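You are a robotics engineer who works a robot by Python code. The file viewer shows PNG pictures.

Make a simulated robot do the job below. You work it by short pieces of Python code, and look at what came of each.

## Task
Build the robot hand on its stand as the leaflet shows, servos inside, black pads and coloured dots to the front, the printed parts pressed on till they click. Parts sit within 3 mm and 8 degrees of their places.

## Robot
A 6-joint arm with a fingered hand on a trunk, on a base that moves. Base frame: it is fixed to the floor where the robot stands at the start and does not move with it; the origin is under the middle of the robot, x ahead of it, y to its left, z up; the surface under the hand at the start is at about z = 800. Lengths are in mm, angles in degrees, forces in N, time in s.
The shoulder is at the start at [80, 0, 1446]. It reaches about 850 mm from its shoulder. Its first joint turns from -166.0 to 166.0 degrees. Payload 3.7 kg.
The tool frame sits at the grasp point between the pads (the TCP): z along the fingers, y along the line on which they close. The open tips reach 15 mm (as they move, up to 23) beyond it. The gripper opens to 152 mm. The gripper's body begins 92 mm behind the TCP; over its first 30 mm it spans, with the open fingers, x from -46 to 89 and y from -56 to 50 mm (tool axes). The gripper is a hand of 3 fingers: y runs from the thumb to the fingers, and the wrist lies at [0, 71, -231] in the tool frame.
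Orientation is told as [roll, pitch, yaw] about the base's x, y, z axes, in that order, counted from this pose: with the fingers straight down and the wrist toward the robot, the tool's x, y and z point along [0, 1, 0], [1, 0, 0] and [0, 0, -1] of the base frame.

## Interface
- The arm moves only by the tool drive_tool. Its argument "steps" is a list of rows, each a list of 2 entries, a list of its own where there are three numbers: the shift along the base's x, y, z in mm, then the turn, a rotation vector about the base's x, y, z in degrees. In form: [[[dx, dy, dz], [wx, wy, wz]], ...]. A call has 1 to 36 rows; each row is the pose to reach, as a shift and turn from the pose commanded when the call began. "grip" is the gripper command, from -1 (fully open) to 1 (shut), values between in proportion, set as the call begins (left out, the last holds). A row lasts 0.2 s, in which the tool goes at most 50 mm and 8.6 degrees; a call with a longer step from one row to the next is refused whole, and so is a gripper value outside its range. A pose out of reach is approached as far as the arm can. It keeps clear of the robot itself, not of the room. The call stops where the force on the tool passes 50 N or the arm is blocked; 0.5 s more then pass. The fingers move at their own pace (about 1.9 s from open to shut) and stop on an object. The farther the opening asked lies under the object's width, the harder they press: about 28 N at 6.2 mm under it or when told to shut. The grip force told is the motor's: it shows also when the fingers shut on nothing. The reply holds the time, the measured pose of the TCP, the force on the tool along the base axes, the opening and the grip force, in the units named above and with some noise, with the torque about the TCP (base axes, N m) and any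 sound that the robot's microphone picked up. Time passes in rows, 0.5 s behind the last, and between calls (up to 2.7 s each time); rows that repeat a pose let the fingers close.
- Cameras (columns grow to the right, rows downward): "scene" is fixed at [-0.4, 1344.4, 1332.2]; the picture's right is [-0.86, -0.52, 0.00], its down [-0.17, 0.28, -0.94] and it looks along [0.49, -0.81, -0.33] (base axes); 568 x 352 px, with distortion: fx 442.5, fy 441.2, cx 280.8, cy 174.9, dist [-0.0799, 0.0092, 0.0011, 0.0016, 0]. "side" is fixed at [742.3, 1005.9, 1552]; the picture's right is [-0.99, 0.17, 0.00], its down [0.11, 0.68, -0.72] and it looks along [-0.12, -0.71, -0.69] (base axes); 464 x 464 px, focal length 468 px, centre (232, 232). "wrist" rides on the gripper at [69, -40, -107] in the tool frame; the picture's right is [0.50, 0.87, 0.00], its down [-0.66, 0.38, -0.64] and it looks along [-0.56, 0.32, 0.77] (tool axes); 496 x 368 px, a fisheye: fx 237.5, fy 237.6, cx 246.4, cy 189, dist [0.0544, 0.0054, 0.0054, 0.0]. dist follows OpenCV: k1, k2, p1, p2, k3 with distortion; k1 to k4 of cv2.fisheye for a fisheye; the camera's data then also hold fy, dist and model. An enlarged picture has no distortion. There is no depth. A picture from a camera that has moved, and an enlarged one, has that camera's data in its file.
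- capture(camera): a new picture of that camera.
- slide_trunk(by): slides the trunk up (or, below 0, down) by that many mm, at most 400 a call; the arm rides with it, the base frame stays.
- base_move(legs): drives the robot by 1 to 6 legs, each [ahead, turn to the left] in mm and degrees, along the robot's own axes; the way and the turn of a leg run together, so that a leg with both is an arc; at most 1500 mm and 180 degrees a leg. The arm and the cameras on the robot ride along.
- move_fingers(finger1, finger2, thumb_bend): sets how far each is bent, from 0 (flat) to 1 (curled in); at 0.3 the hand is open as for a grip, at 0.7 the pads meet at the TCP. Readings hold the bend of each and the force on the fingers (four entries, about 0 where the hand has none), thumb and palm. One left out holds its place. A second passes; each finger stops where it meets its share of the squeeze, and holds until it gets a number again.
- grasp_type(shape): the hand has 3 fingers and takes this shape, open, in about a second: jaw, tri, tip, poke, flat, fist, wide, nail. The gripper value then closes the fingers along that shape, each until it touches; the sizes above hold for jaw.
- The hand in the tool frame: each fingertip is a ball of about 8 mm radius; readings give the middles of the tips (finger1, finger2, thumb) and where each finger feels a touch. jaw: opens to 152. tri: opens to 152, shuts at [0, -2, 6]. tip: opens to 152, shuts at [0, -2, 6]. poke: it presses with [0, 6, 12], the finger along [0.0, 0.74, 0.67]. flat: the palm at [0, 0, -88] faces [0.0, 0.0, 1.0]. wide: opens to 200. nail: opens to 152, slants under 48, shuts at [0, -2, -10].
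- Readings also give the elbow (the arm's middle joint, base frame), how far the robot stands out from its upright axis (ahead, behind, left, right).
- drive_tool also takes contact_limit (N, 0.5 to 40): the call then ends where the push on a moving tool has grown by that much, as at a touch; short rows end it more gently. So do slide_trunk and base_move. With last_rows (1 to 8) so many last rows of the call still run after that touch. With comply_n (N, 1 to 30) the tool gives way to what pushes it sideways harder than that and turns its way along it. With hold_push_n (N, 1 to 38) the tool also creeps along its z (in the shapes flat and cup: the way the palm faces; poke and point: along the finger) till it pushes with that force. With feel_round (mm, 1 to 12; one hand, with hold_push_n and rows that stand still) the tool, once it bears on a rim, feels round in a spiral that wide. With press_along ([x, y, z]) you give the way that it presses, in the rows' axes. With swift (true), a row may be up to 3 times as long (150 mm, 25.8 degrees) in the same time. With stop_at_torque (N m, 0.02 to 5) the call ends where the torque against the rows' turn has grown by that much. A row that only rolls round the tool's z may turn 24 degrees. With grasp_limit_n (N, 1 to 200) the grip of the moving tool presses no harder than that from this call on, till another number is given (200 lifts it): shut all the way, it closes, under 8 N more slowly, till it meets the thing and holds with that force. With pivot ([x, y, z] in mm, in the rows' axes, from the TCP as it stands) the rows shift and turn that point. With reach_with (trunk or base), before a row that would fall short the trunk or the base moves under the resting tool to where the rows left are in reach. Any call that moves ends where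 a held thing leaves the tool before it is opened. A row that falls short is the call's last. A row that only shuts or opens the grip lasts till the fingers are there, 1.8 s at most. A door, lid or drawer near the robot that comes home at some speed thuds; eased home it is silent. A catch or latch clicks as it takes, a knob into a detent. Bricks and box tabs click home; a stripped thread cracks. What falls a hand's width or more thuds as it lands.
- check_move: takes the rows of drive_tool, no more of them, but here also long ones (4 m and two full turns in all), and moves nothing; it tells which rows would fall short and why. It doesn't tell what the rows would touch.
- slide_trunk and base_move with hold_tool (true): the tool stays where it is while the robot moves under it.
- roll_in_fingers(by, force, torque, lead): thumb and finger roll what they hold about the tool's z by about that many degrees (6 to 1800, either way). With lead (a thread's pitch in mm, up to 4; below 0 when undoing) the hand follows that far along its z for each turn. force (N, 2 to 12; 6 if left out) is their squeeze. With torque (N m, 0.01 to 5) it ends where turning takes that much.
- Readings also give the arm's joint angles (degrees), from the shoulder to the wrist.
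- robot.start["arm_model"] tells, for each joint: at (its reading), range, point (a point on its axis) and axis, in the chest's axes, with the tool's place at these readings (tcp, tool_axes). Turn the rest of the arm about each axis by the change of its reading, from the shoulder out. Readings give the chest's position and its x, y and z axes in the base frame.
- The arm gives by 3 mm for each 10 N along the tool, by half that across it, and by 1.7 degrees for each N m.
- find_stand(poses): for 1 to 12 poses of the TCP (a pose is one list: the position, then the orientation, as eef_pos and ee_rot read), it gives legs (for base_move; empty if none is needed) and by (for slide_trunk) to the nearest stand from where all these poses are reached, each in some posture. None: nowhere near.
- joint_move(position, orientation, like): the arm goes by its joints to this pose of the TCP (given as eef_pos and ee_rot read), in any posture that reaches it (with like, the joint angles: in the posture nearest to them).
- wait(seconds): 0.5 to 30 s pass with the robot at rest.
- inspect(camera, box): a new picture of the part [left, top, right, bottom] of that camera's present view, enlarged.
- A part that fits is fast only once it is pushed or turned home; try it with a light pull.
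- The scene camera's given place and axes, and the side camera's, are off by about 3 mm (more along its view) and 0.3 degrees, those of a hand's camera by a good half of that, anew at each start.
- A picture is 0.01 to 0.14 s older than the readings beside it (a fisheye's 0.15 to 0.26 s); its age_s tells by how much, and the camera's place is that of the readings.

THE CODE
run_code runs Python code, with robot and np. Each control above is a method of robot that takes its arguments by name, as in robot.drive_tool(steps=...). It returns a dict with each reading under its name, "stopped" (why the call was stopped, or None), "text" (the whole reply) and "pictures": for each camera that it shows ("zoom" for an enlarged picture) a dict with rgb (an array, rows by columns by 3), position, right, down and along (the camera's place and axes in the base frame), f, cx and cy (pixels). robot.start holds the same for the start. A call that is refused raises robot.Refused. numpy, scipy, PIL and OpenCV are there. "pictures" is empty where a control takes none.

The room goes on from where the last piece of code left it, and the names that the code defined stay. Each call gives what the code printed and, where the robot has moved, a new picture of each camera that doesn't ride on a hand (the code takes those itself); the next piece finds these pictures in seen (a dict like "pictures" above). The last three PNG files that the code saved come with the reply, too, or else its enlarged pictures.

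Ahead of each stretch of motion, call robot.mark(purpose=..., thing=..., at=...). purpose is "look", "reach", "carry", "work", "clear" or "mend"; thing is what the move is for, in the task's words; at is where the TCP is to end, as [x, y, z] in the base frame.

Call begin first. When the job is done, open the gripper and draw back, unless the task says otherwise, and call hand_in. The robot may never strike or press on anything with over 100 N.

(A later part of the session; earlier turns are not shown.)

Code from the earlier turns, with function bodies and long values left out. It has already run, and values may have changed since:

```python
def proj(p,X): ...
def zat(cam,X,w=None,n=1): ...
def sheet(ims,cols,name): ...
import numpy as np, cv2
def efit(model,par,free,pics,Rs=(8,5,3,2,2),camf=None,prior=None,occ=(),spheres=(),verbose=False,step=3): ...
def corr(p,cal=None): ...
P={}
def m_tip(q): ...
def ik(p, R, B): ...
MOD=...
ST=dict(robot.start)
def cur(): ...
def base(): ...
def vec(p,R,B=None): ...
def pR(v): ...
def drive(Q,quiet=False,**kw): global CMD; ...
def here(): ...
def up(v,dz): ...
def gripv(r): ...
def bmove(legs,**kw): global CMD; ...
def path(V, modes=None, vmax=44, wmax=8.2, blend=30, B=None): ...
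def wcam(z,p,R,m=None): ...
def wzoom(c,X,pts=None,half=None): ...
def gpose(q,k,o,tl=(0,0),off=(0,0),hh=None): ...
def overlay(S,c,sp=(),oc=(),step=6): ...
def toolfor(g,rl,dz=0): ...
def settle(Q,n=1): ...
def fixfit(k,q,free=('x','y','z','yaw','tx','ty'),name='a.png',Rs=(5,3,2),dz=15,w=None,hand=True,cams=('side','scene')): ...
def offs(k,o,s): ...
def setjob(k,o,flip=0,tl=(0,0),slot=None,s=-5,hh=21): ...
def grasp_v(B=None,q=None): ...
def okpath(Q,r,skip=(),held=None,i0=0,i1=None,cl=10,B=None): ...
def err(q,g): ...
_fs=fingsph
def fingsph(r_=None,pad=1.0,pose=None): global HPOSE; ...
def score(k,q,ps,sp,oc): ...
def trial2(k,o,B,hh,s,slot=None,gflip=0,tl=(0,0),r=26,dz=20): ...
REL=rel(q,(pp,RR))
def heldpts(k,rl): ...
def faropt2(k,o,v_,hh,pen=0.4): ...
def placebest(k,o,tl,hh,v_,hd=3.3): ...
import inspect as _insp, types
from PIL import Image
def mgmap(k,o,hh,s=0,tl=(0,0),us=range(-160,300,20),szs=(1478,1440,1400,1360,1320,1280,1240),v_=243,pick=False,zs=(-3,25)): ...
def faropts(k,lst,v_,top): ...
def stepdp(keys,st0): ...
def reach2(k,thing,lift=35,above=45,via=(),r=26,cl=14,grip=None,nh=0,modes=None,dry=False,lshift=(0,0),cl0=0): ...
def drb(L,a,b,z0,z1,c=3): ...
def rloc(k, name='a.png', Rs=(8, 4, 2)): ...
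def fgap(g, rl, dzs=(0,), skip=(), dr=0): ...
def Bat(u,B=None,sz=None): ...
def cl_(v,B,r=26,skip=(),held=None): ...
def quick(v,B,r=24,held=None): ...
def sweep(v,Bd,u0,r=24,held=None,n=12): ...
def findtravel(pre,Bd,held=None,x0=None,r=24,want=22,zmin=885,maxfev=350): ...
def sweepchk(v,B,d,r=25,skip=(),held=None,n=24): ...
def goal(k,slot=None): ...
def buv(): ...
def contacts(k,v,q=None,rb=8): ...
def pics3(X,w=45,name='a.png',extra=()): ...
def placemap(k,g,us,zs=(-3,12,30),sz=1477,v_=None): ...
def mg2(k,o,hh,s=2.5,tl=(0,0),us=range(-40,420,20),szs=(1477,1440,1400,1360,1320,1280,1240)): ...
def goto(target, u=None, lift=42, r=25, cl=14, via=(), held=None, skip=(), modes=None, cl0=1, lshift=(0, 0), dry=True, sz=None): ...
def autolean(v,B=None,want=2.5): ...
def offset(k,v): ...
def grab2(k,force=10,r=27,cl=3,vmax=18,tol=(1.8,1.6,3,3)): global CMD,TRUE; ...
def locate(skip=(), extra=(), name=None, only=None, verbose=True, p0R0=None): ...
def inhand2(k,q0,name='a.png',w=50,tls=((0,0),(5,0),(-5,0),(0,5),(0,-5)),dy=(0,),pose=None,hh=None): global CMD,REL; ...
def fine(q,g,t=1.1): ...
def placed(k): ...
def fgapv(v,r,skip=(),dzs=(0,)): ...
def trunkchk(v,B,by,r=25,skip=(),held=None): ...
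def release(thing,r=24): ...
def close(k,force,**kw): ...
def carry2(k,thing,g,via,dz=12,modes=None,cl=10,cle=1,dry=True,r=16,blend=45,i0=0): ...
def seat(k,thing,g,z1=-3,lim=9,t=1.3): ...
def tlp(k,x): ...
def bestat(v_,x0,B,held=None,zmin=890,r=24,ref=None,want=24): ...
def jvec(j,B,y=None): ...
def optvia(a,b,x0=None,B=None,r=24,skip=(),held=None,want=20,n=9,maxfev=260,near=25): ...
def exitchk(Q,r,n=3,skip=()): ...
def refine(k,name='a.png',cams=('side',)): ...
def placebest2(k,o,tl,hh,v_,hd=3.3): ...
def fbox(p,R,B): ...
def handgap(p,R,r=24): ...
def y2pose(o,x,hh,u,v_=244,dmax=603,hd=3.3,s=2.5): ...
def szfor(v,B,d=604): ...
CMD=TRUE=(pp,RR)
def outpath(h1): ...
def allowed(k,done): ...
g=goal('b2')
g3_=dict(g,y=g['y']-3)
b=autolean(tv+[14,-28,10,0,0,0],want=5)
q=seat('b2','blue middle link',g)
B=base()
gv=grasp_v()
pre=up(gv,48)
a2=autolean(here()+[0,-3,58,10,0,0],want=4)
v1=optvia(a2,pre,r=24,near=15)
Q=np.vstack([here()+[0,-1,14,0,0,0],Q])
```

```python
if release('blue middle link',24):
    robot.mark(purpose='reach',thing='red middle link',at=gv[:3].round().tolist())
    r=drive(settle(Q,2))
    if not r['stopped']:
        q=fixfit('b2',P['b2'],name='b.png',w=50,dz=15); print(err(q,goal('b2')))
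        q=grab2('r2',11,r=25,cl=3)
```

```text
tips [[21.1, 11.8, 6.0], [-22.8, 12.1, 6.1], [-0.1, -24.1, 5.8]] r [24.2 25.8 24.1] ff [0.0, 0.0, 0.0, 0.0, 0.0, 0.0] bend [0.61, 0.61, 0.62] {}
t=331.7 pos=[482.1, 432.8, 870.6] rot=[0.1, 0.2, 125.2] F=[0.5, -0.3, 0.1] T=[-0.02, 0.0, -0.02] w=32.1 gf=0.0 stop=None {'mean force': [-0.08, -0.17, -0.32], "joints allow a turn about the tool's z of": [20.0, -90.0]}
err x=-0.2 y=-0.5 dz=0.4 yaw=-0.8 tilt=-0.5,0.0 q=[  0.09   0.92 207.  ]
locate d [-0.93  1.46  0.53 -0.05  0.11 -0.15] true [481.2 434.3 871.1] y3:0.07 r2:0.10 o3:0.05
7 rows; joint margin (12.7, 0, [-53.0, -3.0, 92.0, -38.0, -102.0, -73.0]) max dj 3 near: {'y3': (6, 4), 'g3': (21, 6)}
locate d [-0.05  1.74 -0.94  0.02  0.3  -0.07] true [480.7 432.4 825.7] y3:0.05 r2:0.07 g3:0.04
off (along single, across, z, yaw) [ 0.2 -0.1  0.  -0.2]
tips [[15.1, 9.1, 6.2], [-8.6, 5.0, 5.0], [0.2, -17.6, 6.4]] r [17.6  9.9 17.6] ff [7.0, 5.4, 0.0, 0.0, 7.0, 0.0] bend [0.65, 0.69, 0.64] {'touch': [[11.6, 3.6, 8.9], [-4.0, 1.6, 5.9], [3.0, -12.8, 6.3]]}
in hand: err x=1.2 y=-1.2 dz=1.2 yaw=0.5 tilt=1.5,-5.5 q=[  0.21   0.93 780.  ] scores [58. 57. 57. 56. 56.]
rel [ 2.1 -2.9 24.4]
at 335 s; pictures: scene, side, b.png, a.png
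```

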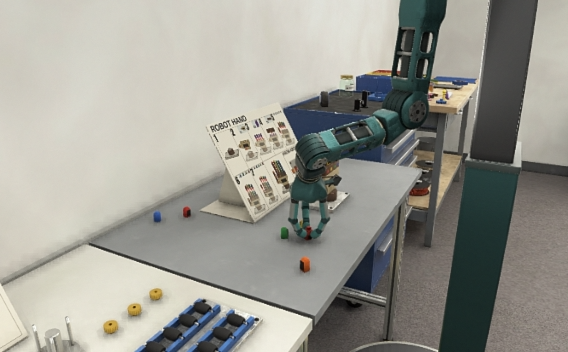

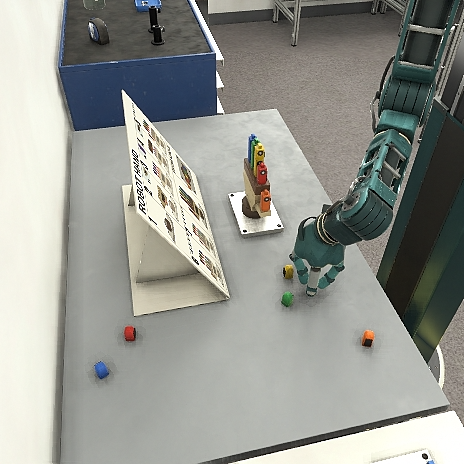

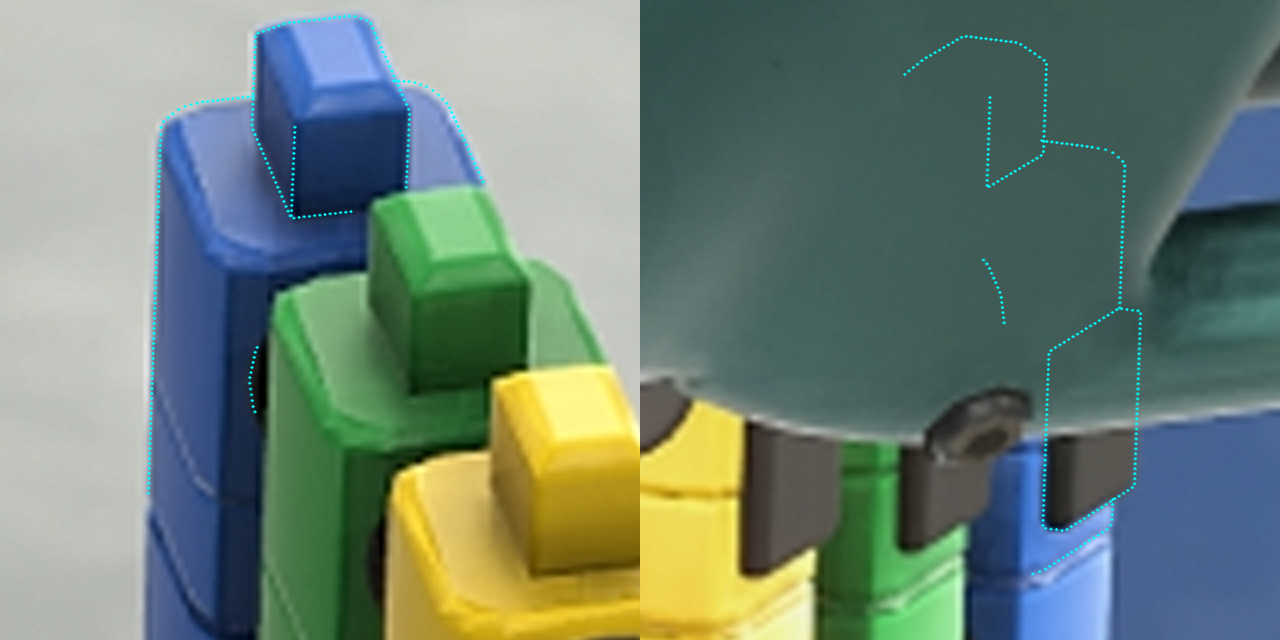

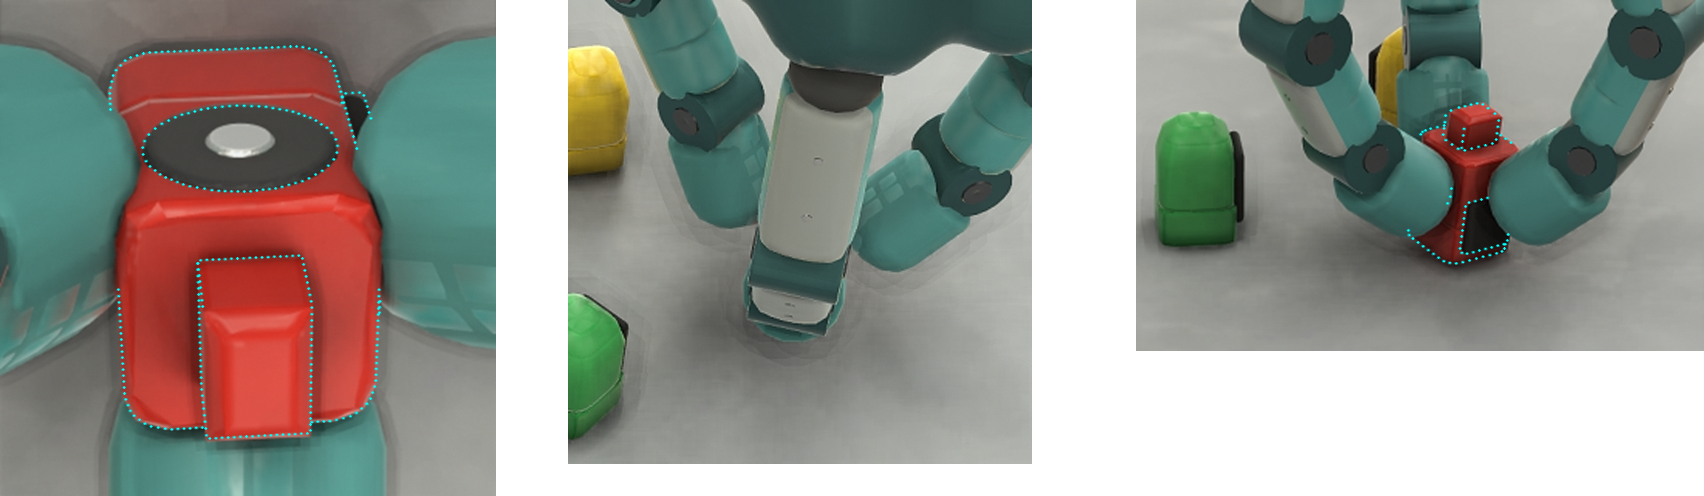

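```python
g=goal('r2'); H=heldpts('r2',REL); TRUE=None; print(fgap(g,REL,(0,5,11,20)))
g3_=dict(g,y=g['y']+2); tv=vec(*toolfor(g3_,REL,12)); print(tv,[round(ik(*pR(up(tv,z-12)),base())['mg']) for z in (-3,0,12,25,40)])
b=tv+[0,40,10,0,0,0]; a=here()+[0,0,50,4,0,0]
carry2('r2','red middle link',g3_,[a,[520,370,975,143,-2,2],b],modes='LWWL',cl=14,blend=45,i0=1)
Image.new('RGB',(8,8)).save('e.png')
```

```text
{'y1': 11.4, 'r1': 6.9, 'y2': 5.9}
[ 544.96  223.18 1004.56  152.32   -3.89    4.06] [16, 16, 15, 13, 12]
bump 0 rows 10 margin 13 clear (24, 'h_r1') max lean 6
11 rows; joint margin (12.8, 1, [-46.0, -7.0, 108.0, -41.0, -102.0, -94.0]) max dj 13 near: {'h_r1': (4, 8), 'y2': (8, 8), 'h_y1': (11, 10), 'h_y2': (11, 10), 'r1': (14, 8), 'y1': (16, 10)}
ok True not driven
[[ 481.  432.  848.  126.   -0.   -0.]
 [ 498.  405.  919.  135.   -1.    1.]
 [ 522.  356.  977.  144.   -2.    2.]
 [ 540.  284. 1006.  150.   -3.    4.]
 [ 545.  231. 1007.  152.   -4.    4.]
 [ 545.  223. 1005.  152.   -4.    4.]]
at 335 s; pictures: scene, side, e.png
```

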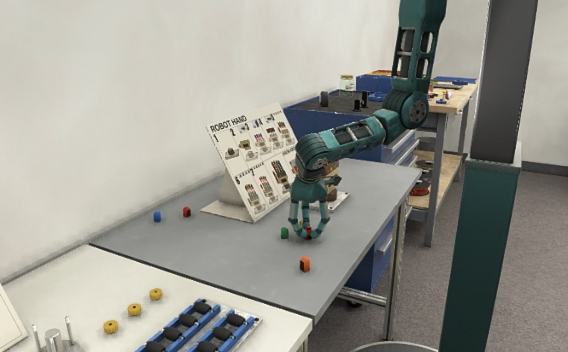

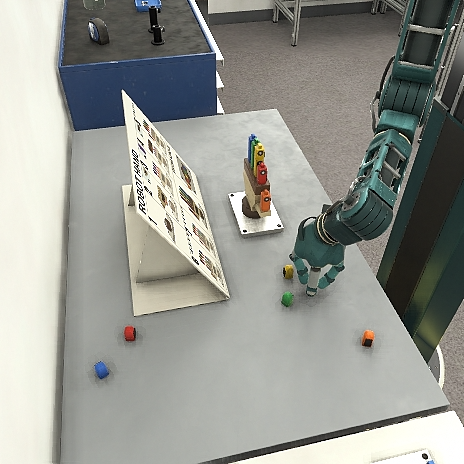

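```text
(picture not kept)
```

```python
q=carry2('r2','red middle link',g3_,[a,[520,370,975,143,-2,2],b],modes='LWWL',cl=14,blend=45,i0=1,dry=False)
if q and q['_q'][1]>.8 and abs(q['z']-g['z']-12)<3.2 and min(fgap(g,REL,(0,5,11)).values())>1: q=seat('r2','red middle link',g)
```

```text
bump 0 rows 10 margin 13 clear (24, 'h_r1') max lean 6
11 rows; joint margin (12.8, 1, [-46.0, -7.0, 108.0, -41.0, -102.0, -94.0]) max dj 13 near: {'h_r1': (4, 8), 'y2': (8, 8), 'h_y1': (11, 10), 'h_y2': (11, 10), 'r1': (14, 8), 'y1': (16, 10)}
t=337.7 pos=[544.5, 220.3, 1007.8] rot=[5.2, -1.7, 152.1] F=[-0.2, -0.6, -0.8] T=[-0.04, 0.0, -0.02] w=16.5 gf=7.2 stop=None {'mean force': [0.03, 0.17, 0.0], 'touch': [[12.2, 4.0, 7.6], [-4.3, 1.8, 6.4], [2.8, -12.9, 6.0]], "joints allow a turn about the tool's z of": [50.0, -10.0]}
tips [[13.8, 8.1, 5.8], [-8.6, 5.0, 5.0], [0.2, -17.6, 6.4]] r [16.   9.9 17.6] ff [8.9, 3.8, 0.1, 0.0, 8.4, 0.0] bend [0.66, 0.69, 0.64] {'touch': [[12.2, 4.0, 7.6], [-4.3, 1.8, 6.4], [2.8, -12.9, 6.0]]}
locate d [ 0.23  0.65 -1.31  0.23  0.06  0.26] true [ 544.7  220.9 1006.5] g2:0.08 y2:0.06 r1:0.04 bar:0.05 stand:0.23
err x=0.3 y=-2.0 dz=14.2 yaw=-0.4 tilt=1.2,-1.2 q=[  0.14   0.97 760.  ] | slip [-0.3 -0.4 -0.3] | arm off [-0.2 -2.2  1.9]
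locate d [-1.32  0.86 -0.9   0.19  0.13  0.21] true [ 544.3  221.2 1001.7] g2:0.05 y2:0.07 r1:0.02 bar:0.06 stand:0.25
err x=-0.4 y=-0.5 dz=9.8 yaw=0.1 tilt=-0.8,-0.4 q=[  0.14   0.91 686.  ] | slip [ 0.2 -0.4 -0.3] | arm off [-0.6 -0.3 -1. ]
TEXT: time: 341.5 | eef_pos: [544.8, 220.8, 993.0] | ee_rot: [6.4, -3.0, 152.5] | force: [0.9, -0.1, 1.9] | ft_torque: [-0.01, -0.04, 0.02] | gripper_width: 16.7 | gripper_force: 11.2 | shape: jaw | bend: [0.66, 0.69, 0.64] | finger forces: [12.2, 5.2, 0.0, 0.0, 11.8, 0.1] | fingertips: [[13.8, 7.7, 6.4], [-9.0, 4.4, 5.5], [0.6, -16.1, 5.5]] | touch: [[12.2, 3.4, 7.0], [-3.7, 2.4, 5.4], [2.7, -11.5, 5.8]] | joint angles: [0.6, -10.2, 0.0, 127.9, 
press: [544.8, 220.8, 993.0] F [0.9, -0.1, 1.9] heard snap stop stopped in row 8: th seat tcp [544.9 221.4 992. ]
tips [[13.8, 7.7, 6.4], [-9.0, 4.4, 5.5], [0.6, -16.1, 5.5]] r [15.8 10.  16.1] ff [12.2, 5.2, 0.0, 0.0, 11.8, 0.1] bend [0.66, 0.69, 0.64] {'touch': [[12.2, 3.4, 7.0], [-3.7, 2.4, 5.4], [2.7, -11.5, 5.8]]}
locate d [ 0.53  0.46 -1.15  0.16  0.16  0.22] true [545.3 221.3 991.9] g2:0.02 y2:0.06 bar:0.05 stand:0.21
err x=0.3 y=-0.4 dz=0.3 yaw=0.0 tilt=-0.4,-0.1 q=[  0.1    0.97 541.  ] | slip [ 0.3  0.2 -0.3] | arm off 
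pull: cmd +2.9 moved 0.8 F [-0.4, -3.1, -2.1] mean [0.5, -2.89, -3.26] heard None
at 343 s; pictures: scene, side, a.png
```

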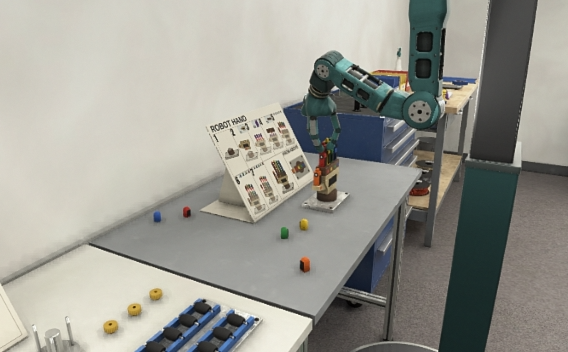

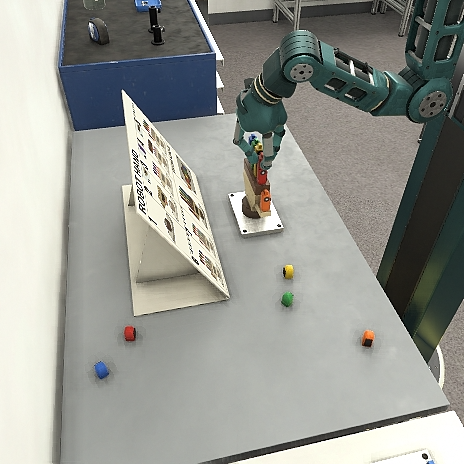

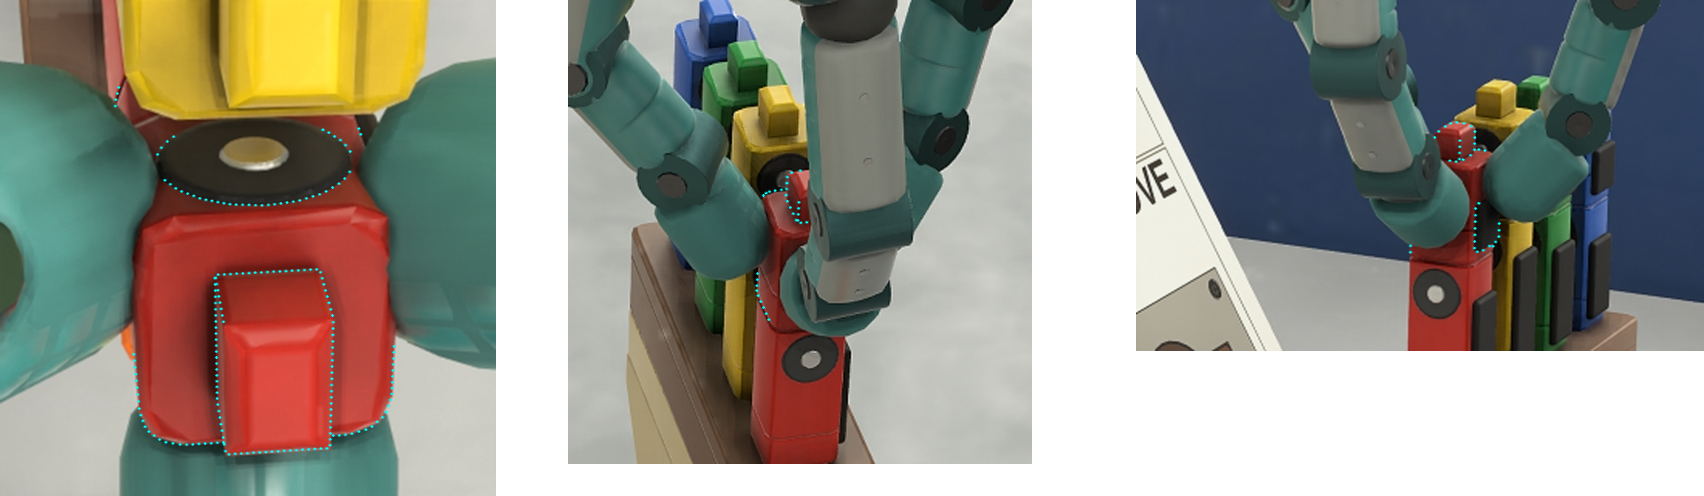

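```python
placed('r2')
us=range(-20,260,20)
mg2('o3',90,19,us=us,szs=(1477,1440)); mg2('o3',-30,19,us=us,szs=(1477,1400,1320))
for o in (-60,-30,-90): mg2('y3',o,16,us=us,szs=(1477,1440))
mg2('g3',-90,16,us=us,szs=(1477,1440)); mg2('g3',30,16,us=us,szs=(1477,1440))
mg2('r3',-30,16,us=range(160,400,20),szs=(1477,1400,1320,1280,1240,1200))
Image.new('RGB',(8,8)).save('e.png')
```

```text
-20     0    20    40    60    80   100   120   140   160   180   200   220   240
1477     |16   |13  2|10 11| 7 20| 5 27| 3 33| 2 31| 0 29|   26|   24|   22|   19|   17|  
1440    7|10 17| 7 27| 4 34| 2 31| 0 29|   27|   24|   22|   20|   18|   15|   13|   11|  
         -20     0    20    40    60    80   100   120   140   160   180   200   220   240
1477     |25   |24   |23   |23   |22   |22   |22   |22   |22   |22   |22   |20   |18   | x
1400     |19   |19   |18   |17   |17   |16   |16   |16   |16   |15   |11   | 8   | 4   | 1
1320     |14   |14   |12   |10   | 8   | 6   | 4   | 2   | 0   |     |     |     |     |  
         -20     0    20    40    60    80   100   120   140   160   180   200   220   240
1477     |24   |22   |20   |19   |17 12|16 17|14 15|13 14|13 14|12 13|12 13|11 13| 9 14| 6
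1440     |19   |16   |14  8|13 13|11 11| 9 10| 8  9| 7  8| 6  7| 5  7| 4  7| 3  7| 3  7| 1
         -20     0    20    40    60    80   100   120   140   160   180   200   220   240
1477     |13   |12   |11   |10   | 9   | 9  5| 8  3| 7  1| 7  0| 6   | 5   | 4   | 3   | 2
1440     |11   |10   | 9   | 8  2| 8   | 7   | 6   | 5   | 5   | 4   | 3   | 2   | 1   |  
         -20     0    20    40    60    80   100   120   140   160   180   200   220   240
1477     |11   | 9   | 7 11| 5 24| 3 34| 2 33| 1 32| 0 32|   32|   32|   32|   33|   34|  
1440     | 6  7| 4 22| 2 30| 0 28|   27|   26|   26|   25|   25|   25|   26|   26|   27|  
         -20     0    20    40    60    80   100   120   140   160   180   200   220   240
1477     |14   |12   |10   | 8   | 6   | 5 11| 4 22| 3 26| 2 24| 1 22| 1 20| 1 17| 1 15| 1
1440     | 9   | 7   | 5   | 3 11| 1 24| 0 24|   22|   19|   17|   15|   13|   11|    9|  
         -20     0    20    40    60    80   100   120   140   160   180   200   220   240
1477     |29   |26   |24  3|22 17|20 30|18 41|16 42|14 43|13 42|11 41|10 39| 8 37| 7 35| 5
1440     |23  0|20 14|18 29|16 43|14 44|12 42|10 41| 8 39| 6 38| 4 36| 3 35| 1 33|   31|  
         160   180   200   220   240   260   280   300   320   340   360   380
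1477     |11   |10   | 9   | 6   | 3   | x   |     |     |     |     |     |  
1400     | 3   | 2   |     |     |     |     |     |    8|   22|   32|   29|  
1320     |     |     |     |     |    5|   21|   27|   24|   21|   19|   16|  
1280     |     |     |     |    5|   21|   25|   21|   18|   15|   13|   10|  
1240     |     |     |    2|   19|   23|   19|   16|   13|   10|    7|    5|  
1200     |     |     |   13|   22|   18|   14|   11|    8|    5|    2|    x|
at 343 s; pictures: e.png
```

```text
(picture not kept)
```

```python
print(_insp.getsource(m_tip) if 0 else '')
Bn=Bat(98)[0]; setjob('o3',90,0,(0,0),None,s=2.5,hh=19); gv=grasp_v(Bn); print(gv,trial2('o3',90,Bn,19,2.5))
p,R=gpose(goal('o3'),'o3',90,(0,0),offs('o3',90,2.5),19); print('place',[(r,fgapv(vec(p,R),r,('o3',),(0,6,12,20))) for r in (17,24)],[round(ik(p+[0,0,z],R,Bn)['mg']) for z in (-3,12,25)])
Q,d,ok=goto(up(gv,50),98,lift=36,lshift=(0,4),r=26,via=[[545,330,1010,155,-2,2]],modes='LWW',cl=13); print(Q.round()[::2]); Q=np.vstack([here()+[0,1,14,0,0,0],Q]); exitchk(Q,26,6)
Image.new('RGB',(8,8)).save('e.png')
```

```text
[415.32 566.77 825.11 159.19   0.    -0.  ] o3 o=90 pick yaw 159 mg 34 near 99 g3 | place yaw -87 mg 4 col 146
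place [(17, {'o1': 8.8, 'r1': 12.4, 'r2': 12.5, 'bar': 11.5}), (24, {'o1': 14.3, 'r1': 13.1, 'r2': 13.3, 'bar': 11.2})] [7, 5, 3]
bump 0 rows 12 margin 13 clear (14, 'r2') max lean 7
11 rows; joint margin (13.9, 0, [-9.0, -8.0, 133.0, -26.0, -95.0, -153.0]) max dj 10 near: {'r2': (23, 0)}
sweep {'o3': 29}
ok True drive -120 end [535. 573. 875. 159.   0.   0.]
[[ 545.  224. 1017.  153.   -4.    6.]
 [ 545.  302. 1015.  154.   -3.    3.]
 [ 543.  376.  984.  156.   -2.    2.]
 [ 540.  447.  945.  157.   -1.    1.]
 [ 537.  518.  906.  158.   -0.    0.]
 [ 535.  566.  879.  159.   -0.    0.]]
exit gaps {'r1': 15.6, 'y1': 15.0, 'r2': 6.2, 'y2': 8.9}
at 343 s; pictures: scene, side, e.png
```

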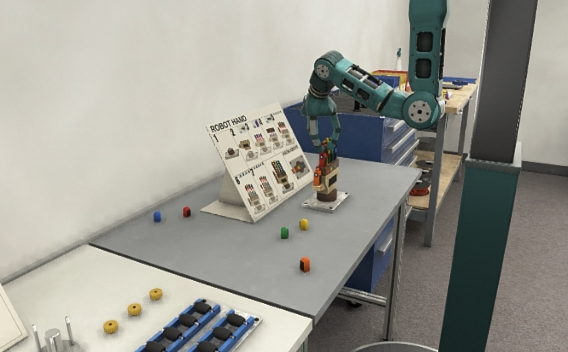

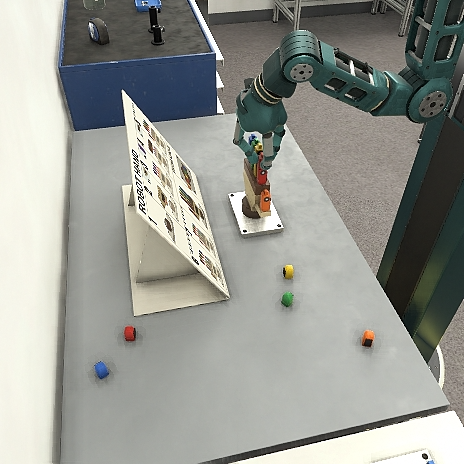

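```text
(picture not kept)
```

```python
if release('red middle link',26):
    robot.mark(purpose='reach',thing='orange tip',at=gv[:3].round().tolist())
    r=drive(Q)
    if not r['stopped']:
        r=bmove([[round(d),0]]); print(buv())
        q=fixfit('r2',P['r2'],name='b.png',w=50,dz=15); print(err(q,goal('r2')))
        pp,RR,L=locate(); q=refine('o3')
```

```text
tips [[23.9, 13.3, 6.0], [-22.7, 12.7, 6.0], [-0.4, -25.8, 6.0]] r [27.3 26.  25.8] ff [0.1, 0.0, 0.0, 0.0, 0.0, 0.1] bend [0.6, 0.61, 0.61] {}
t=347.6 pos=[535.4, 575.2, 876.6] rot=[0.1, 0.0, 158.8] F=[-0.5, 0.0, 0.0] T=[0.01, -0.02, -0.02] w=34.6 gf=0.1 stop=None {"joints allow a turn about the tool's z of": [280.0, -60.0]}
t=348.9 pos=[418.2, 568.5, 874.1] rot=[0.2, -0.2, 158.6] F=[0.7, -0.7, -0.9] T=[0.0, 0.01, -0.01] w=34.6 gf=0.1 stop=None {}
base [  87.6  249.8    3.1 1476.8] uv [102. 244.]
u 101.8 v 244.3 hd 3.1 sz 1476.8
err x=2.1 y=7.6 dz=5.5 yaw=-0.3 tilt=-0.2,0.0 q=[  0.22   0.84 251.  ]
locate d [-2.22  0.25  0.82  0.03  0.    0.07] true [416.  568.7 874.9] o3:0.05
-34 err x=1.5 y=2.7 dz=-8.9 yaw=-1.5 tilt=0.0,0.0 q=[  0.     0.96 443.  ]
-33 err x=1.7 y=2.6 dz=-9.0 yaw=-1.4 tilt=0.0,0.0 q=[  0.     0.96 443.  ]
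-30 err x=2.2 y=2.4 dz=-9.0 yaw=-1.7 tilt=0.0,0.0 q=[  0.     0.96 443.  ]
at 349 s; pictures: scene, side, b.png, a.png
```

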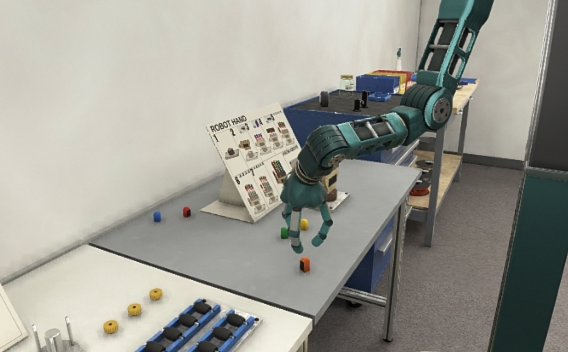

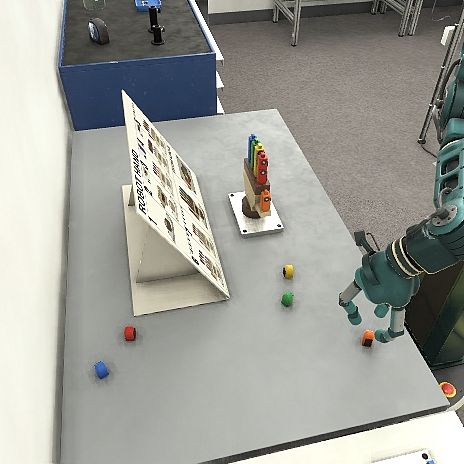

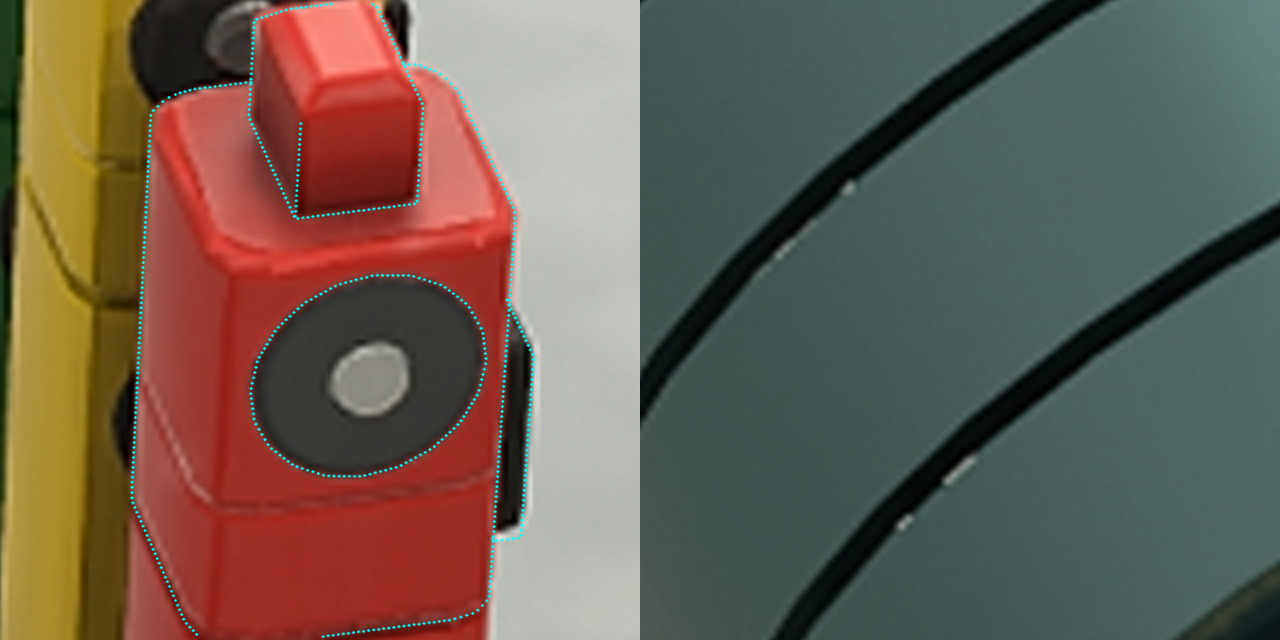

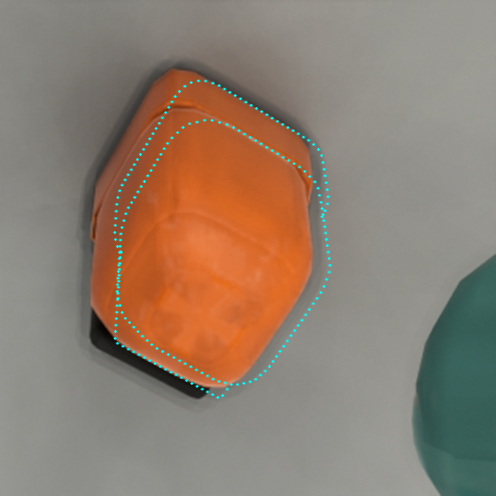

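```python
def refine(k,pose=None,name='a.png'):
    pp,RR=pose or cur(); W=robot.capture(camera='wrist')['pictures']['wrist']; sp=fingsph(ST,1.5,(pp,RR)); q0=dict(P[k],tx=0,ty=0)
    zw=wcam(wzoom(wcam(W,pp,RR),None,MOD[k](q0)),pp,RR); zw['rs']=max(1,zw['f']/520); C=[]
    for a in (-5,0,5):
        q=efit(MOD[k],dict(q0,yaw=q0['yaw']+a),['x','y','z','yaw'],[zw],Rs=(6,4,2,1.5),spheres=sp); C.append((score(k,q,[zw],sp,()),q)); print(round(C[-1][0]),err(q,q0))
    q=max(C,key=lambda t:t[0])[1]; sheet([overlay(MOD[k](q),zw,sp,())],1,name); return q
q=refine('o3',(pp,RR)); q1=fixfit('o3',P['o3'],free=('x','y','yaw'),name='b.png'); print(err(q1,P['o3']))
```

```text
3 err x=1.6 y=1.9 dz=-8.0 yaw=-0.6 tilt=0.0,0.0 q=[  0.14   0.88 430.  ]
3 err x=1.6 y=1.9 dz=-7.9 yaw=-0.5 tilt=0.0,0.0 q=[  0.14   0.88 430.  ]
54 err x=2.8 y=-1.1 dz=-0.0 yaw=-0.4 tilt=0.0,0.0 q=[  0.17   0.97 450.  ]
err x=0.0 y=0.0 dz=0.0 yaw=-0.0 tilt=0.0,0.0 q=[  0.22   0.83 229.  ]
at 349 s; pictures: a.png, b.png
```

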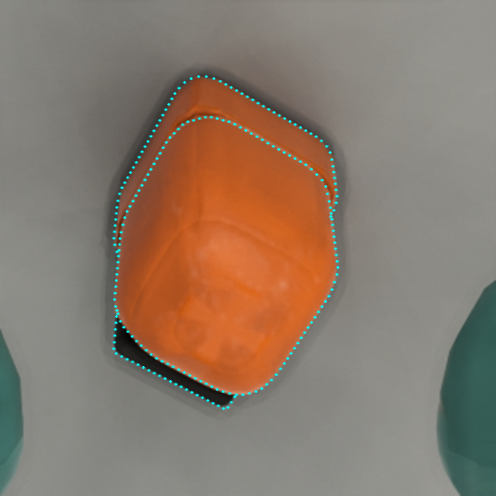

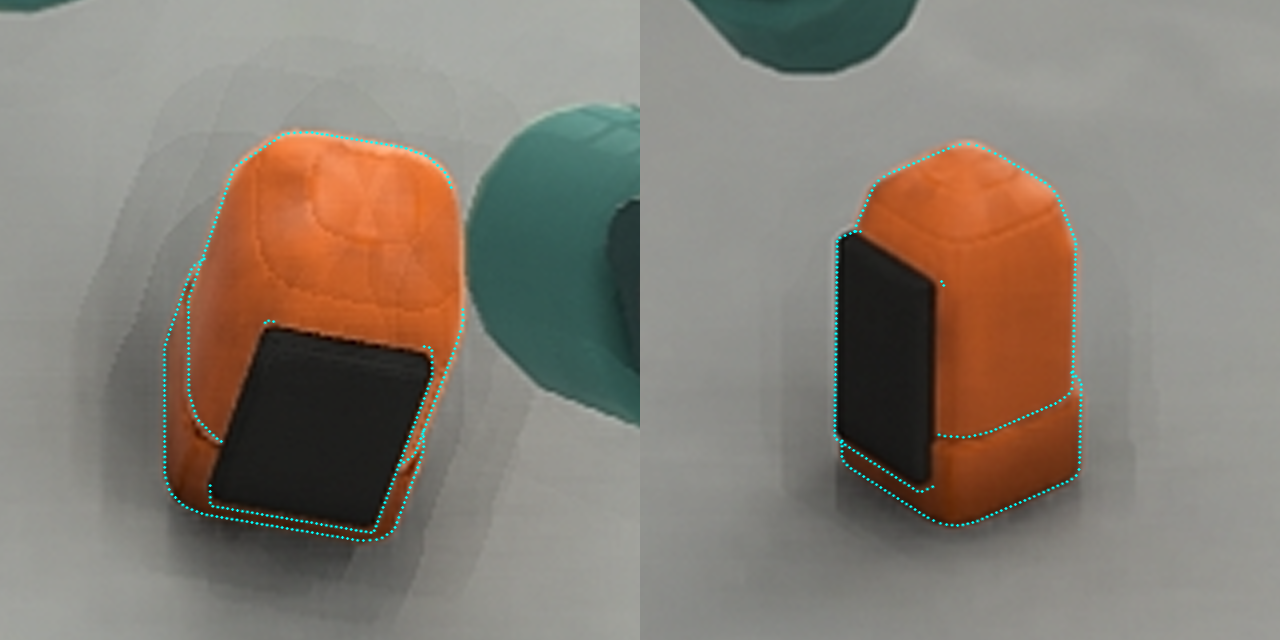

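```python
W=robot.capture(camera='wrist')['pictures']['wrist']; p_,R_=cur(); print('tcp from the camera record',(np.array(W['position'])-R_@[69,-40,-107]).round(1),'reading',p_)
p0=pp-np.array([q['x']-P['o3']['x'],q['y']-P['o3']['y'],0]); print(p0)
pp2,RR2,L=locate(p0R0=(p0,RR),name='b.png'); q=refine('o3',(pp2,RR2))
```

```text
tcp from the camera record [419.3 568.6 875.5] reading [418.2 568.5 874.1]
[413.17 569.83 874.92]
locate d [-0.11  0.01 -0.2   0.03 -0.12  0.06] true [413.1 569.8 874.7] o3:0.06
55 err x=0.0 y=-0.1 dz=0.2 yaw=-0.4 tilt=0.0,0.0 q=[  0.16   0.97 449.  ]
55 err x=0.0 y=-0.1 dz=0.2 yaw=-0.4 tilt=0.0,0.0 q=[  0.16   0.97 449.  ]
55 err x=0.0 y=-0.1 dz=0.2 yaw=-0.4 tilt=0.0,0.0 q=[  0.16   0.97 449.  ]
at 349 s; pictures: b.png, a.png
```

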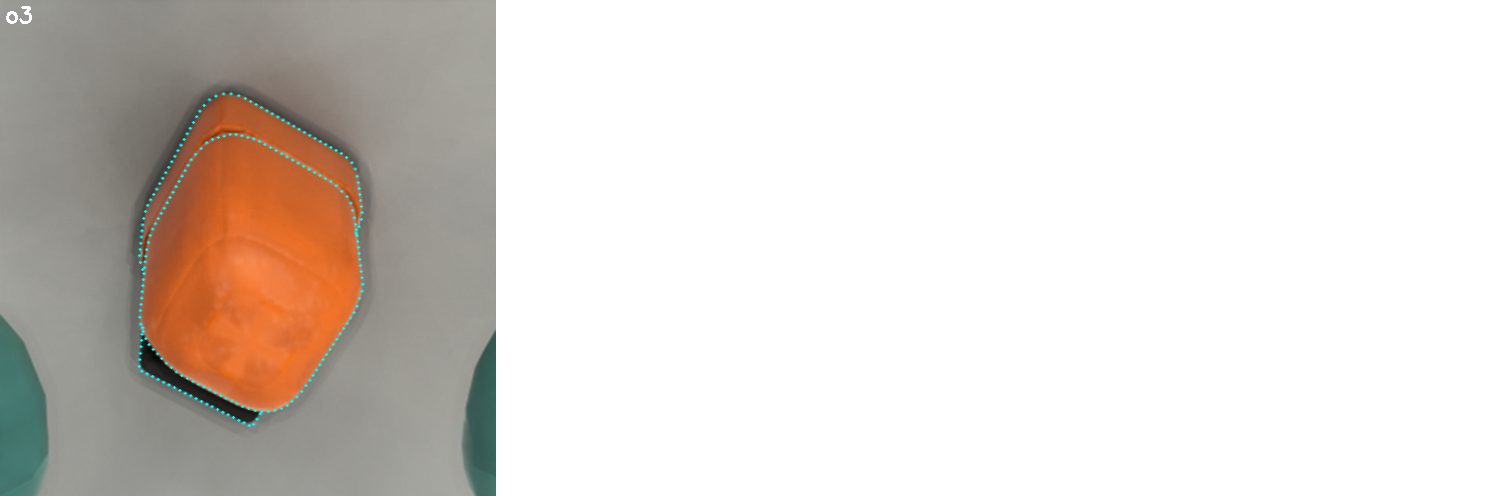

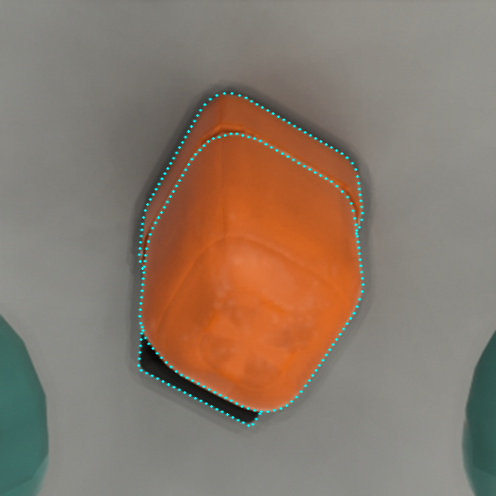

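```python
print(W.get('age_s'),W.keys())
ims=[]
for cam in ('side','scene'):
    c=corr(zat(cam,p_+[0,0,10],w=65,n=2)); print(c.get('age_s'))
    for pose in ((p_,R_),(pp2,RR2)):
        im=np.ascontiguousarray(c['rgb']).astype(np.uint8).copy(); sp=_fs(ST,0,pose)
        for i in (21,43,65):
            X,r_=sp[i]; uv=proj(c,X[None])[0]; d_=(X-c['position'])@c['along']; cv2.circle(im,(int(round(uv[0]*16)),int(round(uv[1]*16))),int(16*r_*c['f']/d_),(0,255,255),1,cv2.LINE_AA,4)
        ims.append(im)
sheet(ims,2,'a.png')
```

```text
0.222 dict_keys(['position', 'right', 'down', 'along', 'f', 'cx', 'cy', 'fy', 'dist', 'model', 'age_s', 'rgb'])
0.095
0.09
at 349 s; pictures: a.png
```

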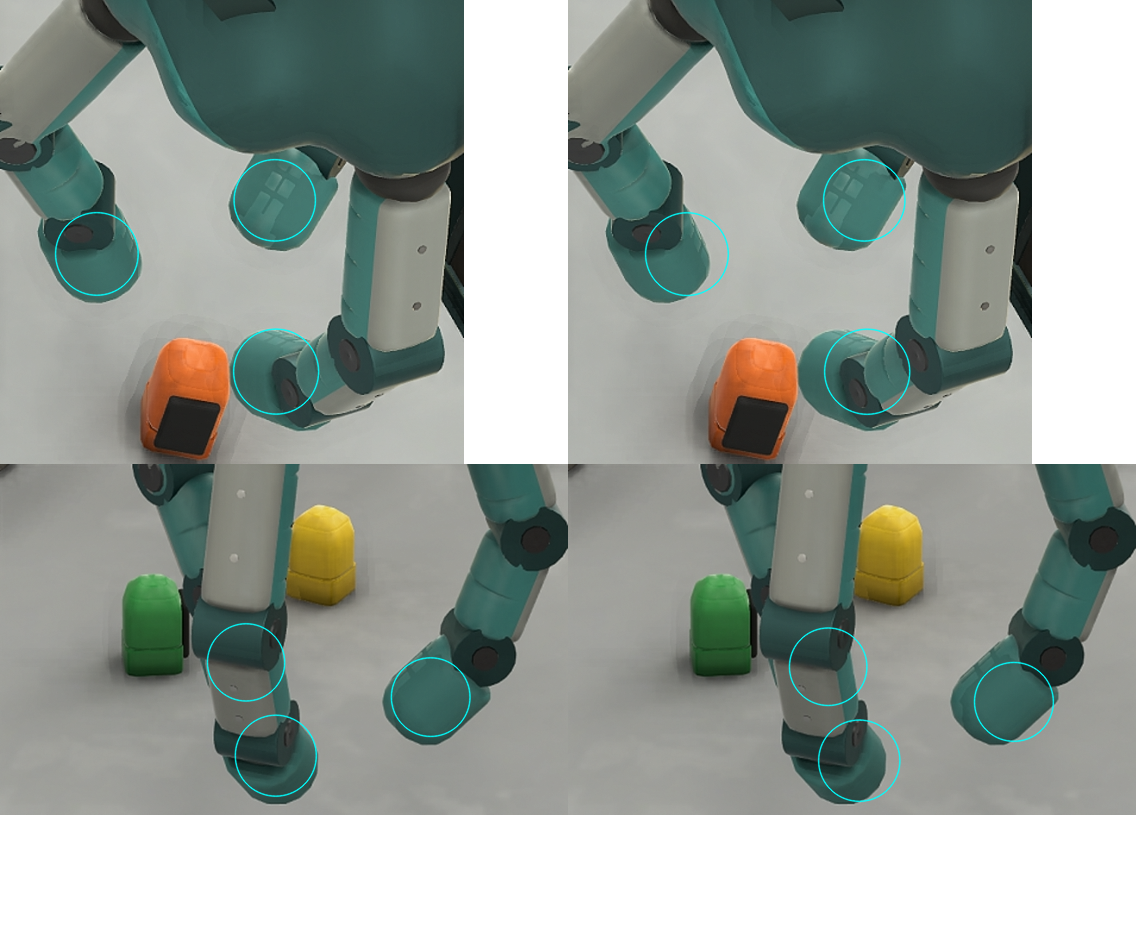

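```python
def grab2(k,force=10,r=27,cl=3,vmax=18,tol=(1.8,1.7,3,3),first=True,**kw):
    global CMD,TRUE
    if first: pp,RR,L=locate(); CMD=(pp,RR)
    else: CMD=cur()
    gv=grasp_v(); h0=here()
    Q=settle(path([h0,up(gv,min(22,(h0[2]-gv[2])*.6)),gv],vmax=vmax),2)
    if not okpath(Q,r+1,skip=(k,),cl=cl): print('not driven'); return
    r_=drive(Q,grip=gripv(r),quiet=True)
    if r_['stopped']: print(r_['stopped']); return
    pp,RR,L=locate(name='b.png'); CMD=TRUE=(pp,RR); e=offset(k,vec(pp,RR)); print('off (along single, across, z, yaw)',e.round(1))
    if np.any(np.abs(e)>tol): print('not closed'); return
    return close(k,force,**kw)
P['o3']['yaw']-=0.3
q=grab2('o3',11,r=27,first=False)
```

```text
7 rows; joint margin (34.3, 0, [-58.0, 16.0, 67.0, -40.0, -81.0, -92.0]) max dj 4 near: {}
locate d [ 1.27  1.21 -0.45  0.03 -0.02  0.03] true [413.2 567.6 828.3] o3:0.04
off (along single, across, z, yaw) [-2.3  0.   3.1  0.3]
not closed
at 350 s; pictures: scene, side, b.png
```

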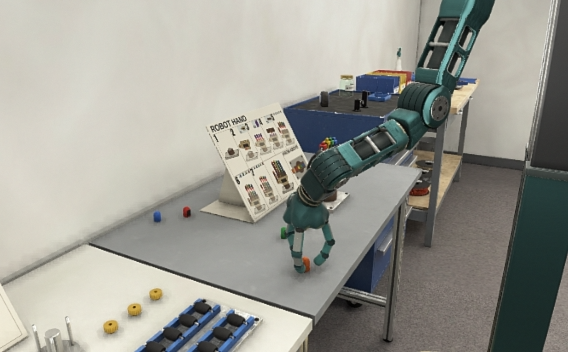

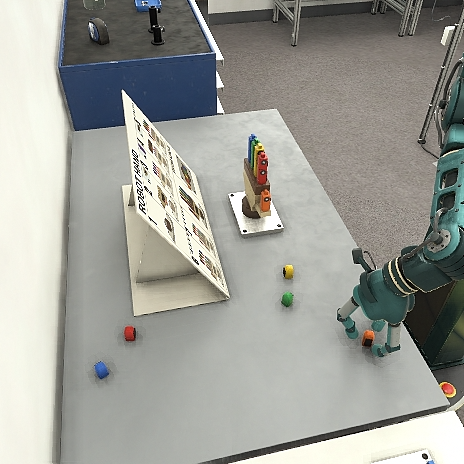

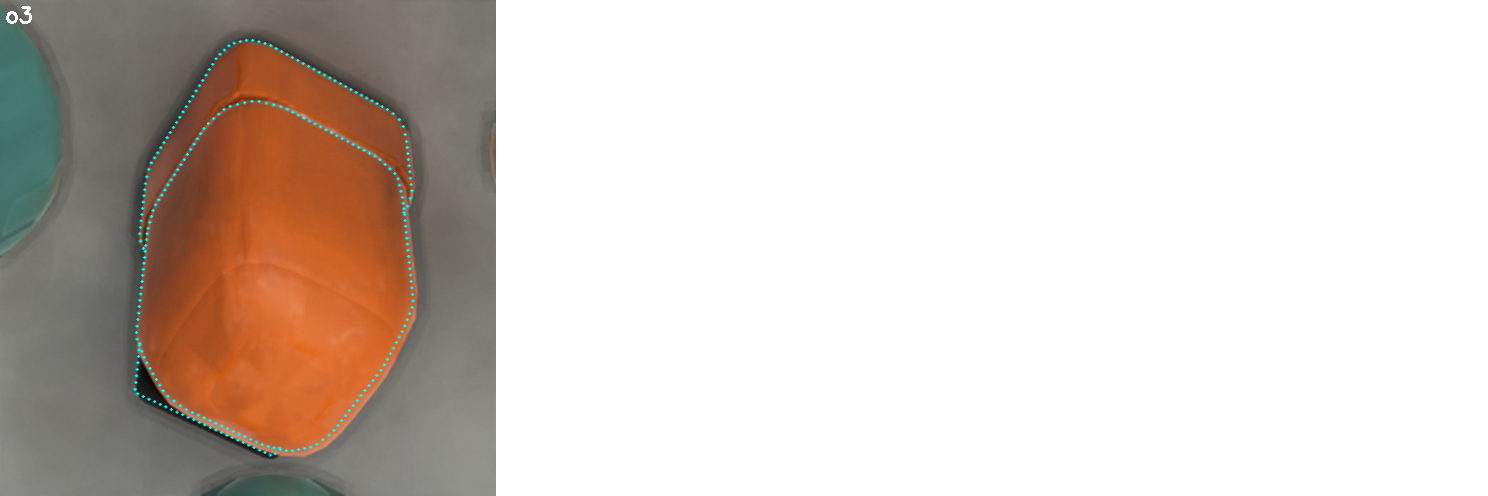

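```python
def nudge(k,force,tol=(1.8,1.7,2.5,3),**kw):
    global CMD,TRUE
    r_=drive(settle(np.array([grasp_v()]),1),quiet=True)
    pp,RR,L=locate(); CMD=TRUE=(pp,RR); e=offset(k,vec(pp,RR)); print('off (along single, across, z, yaw)',e.round(1))
    if np.any(np.abs(e)>tol): print('not closed'); return
    return close(k,force,**kw)
q=nudge('o3',11)
```

```text
locate d [-0.55  1.63 -0.43  0.01 -0.06  0.06] true [414.3 567.4 823.9] o3:0.04
off (along single, across, z, yaw) [-1.2  0.2 -1.2 -0.2]
tips [[15.1, 9.5, 7.4], [-14.1, 7.8, 6.0], [-0.7, -14.3, 4.7]] r [17.8 16.1 14.3] ff [12.3, 11.0, 0.0, 0.1, 8.5, 0.0] bend [0.65, 0.66, 0.66] {'touch': [[9.3, 6.8, 6.3], [-9.1, 8.5, 5.9], [-0.4, -8.5, 5.6]]}
in hand: err x=1.4 y=-2.2 dz=1.3 yaw=3.4 tilt=-0.9,-5.8 q=[  0.15   0.88 573.  ] scores [24. 22. 22. 22. 20.]
rel [ 1.8 -0.8 22.5]
at 353 s; pictures: scene, side, a.png
```

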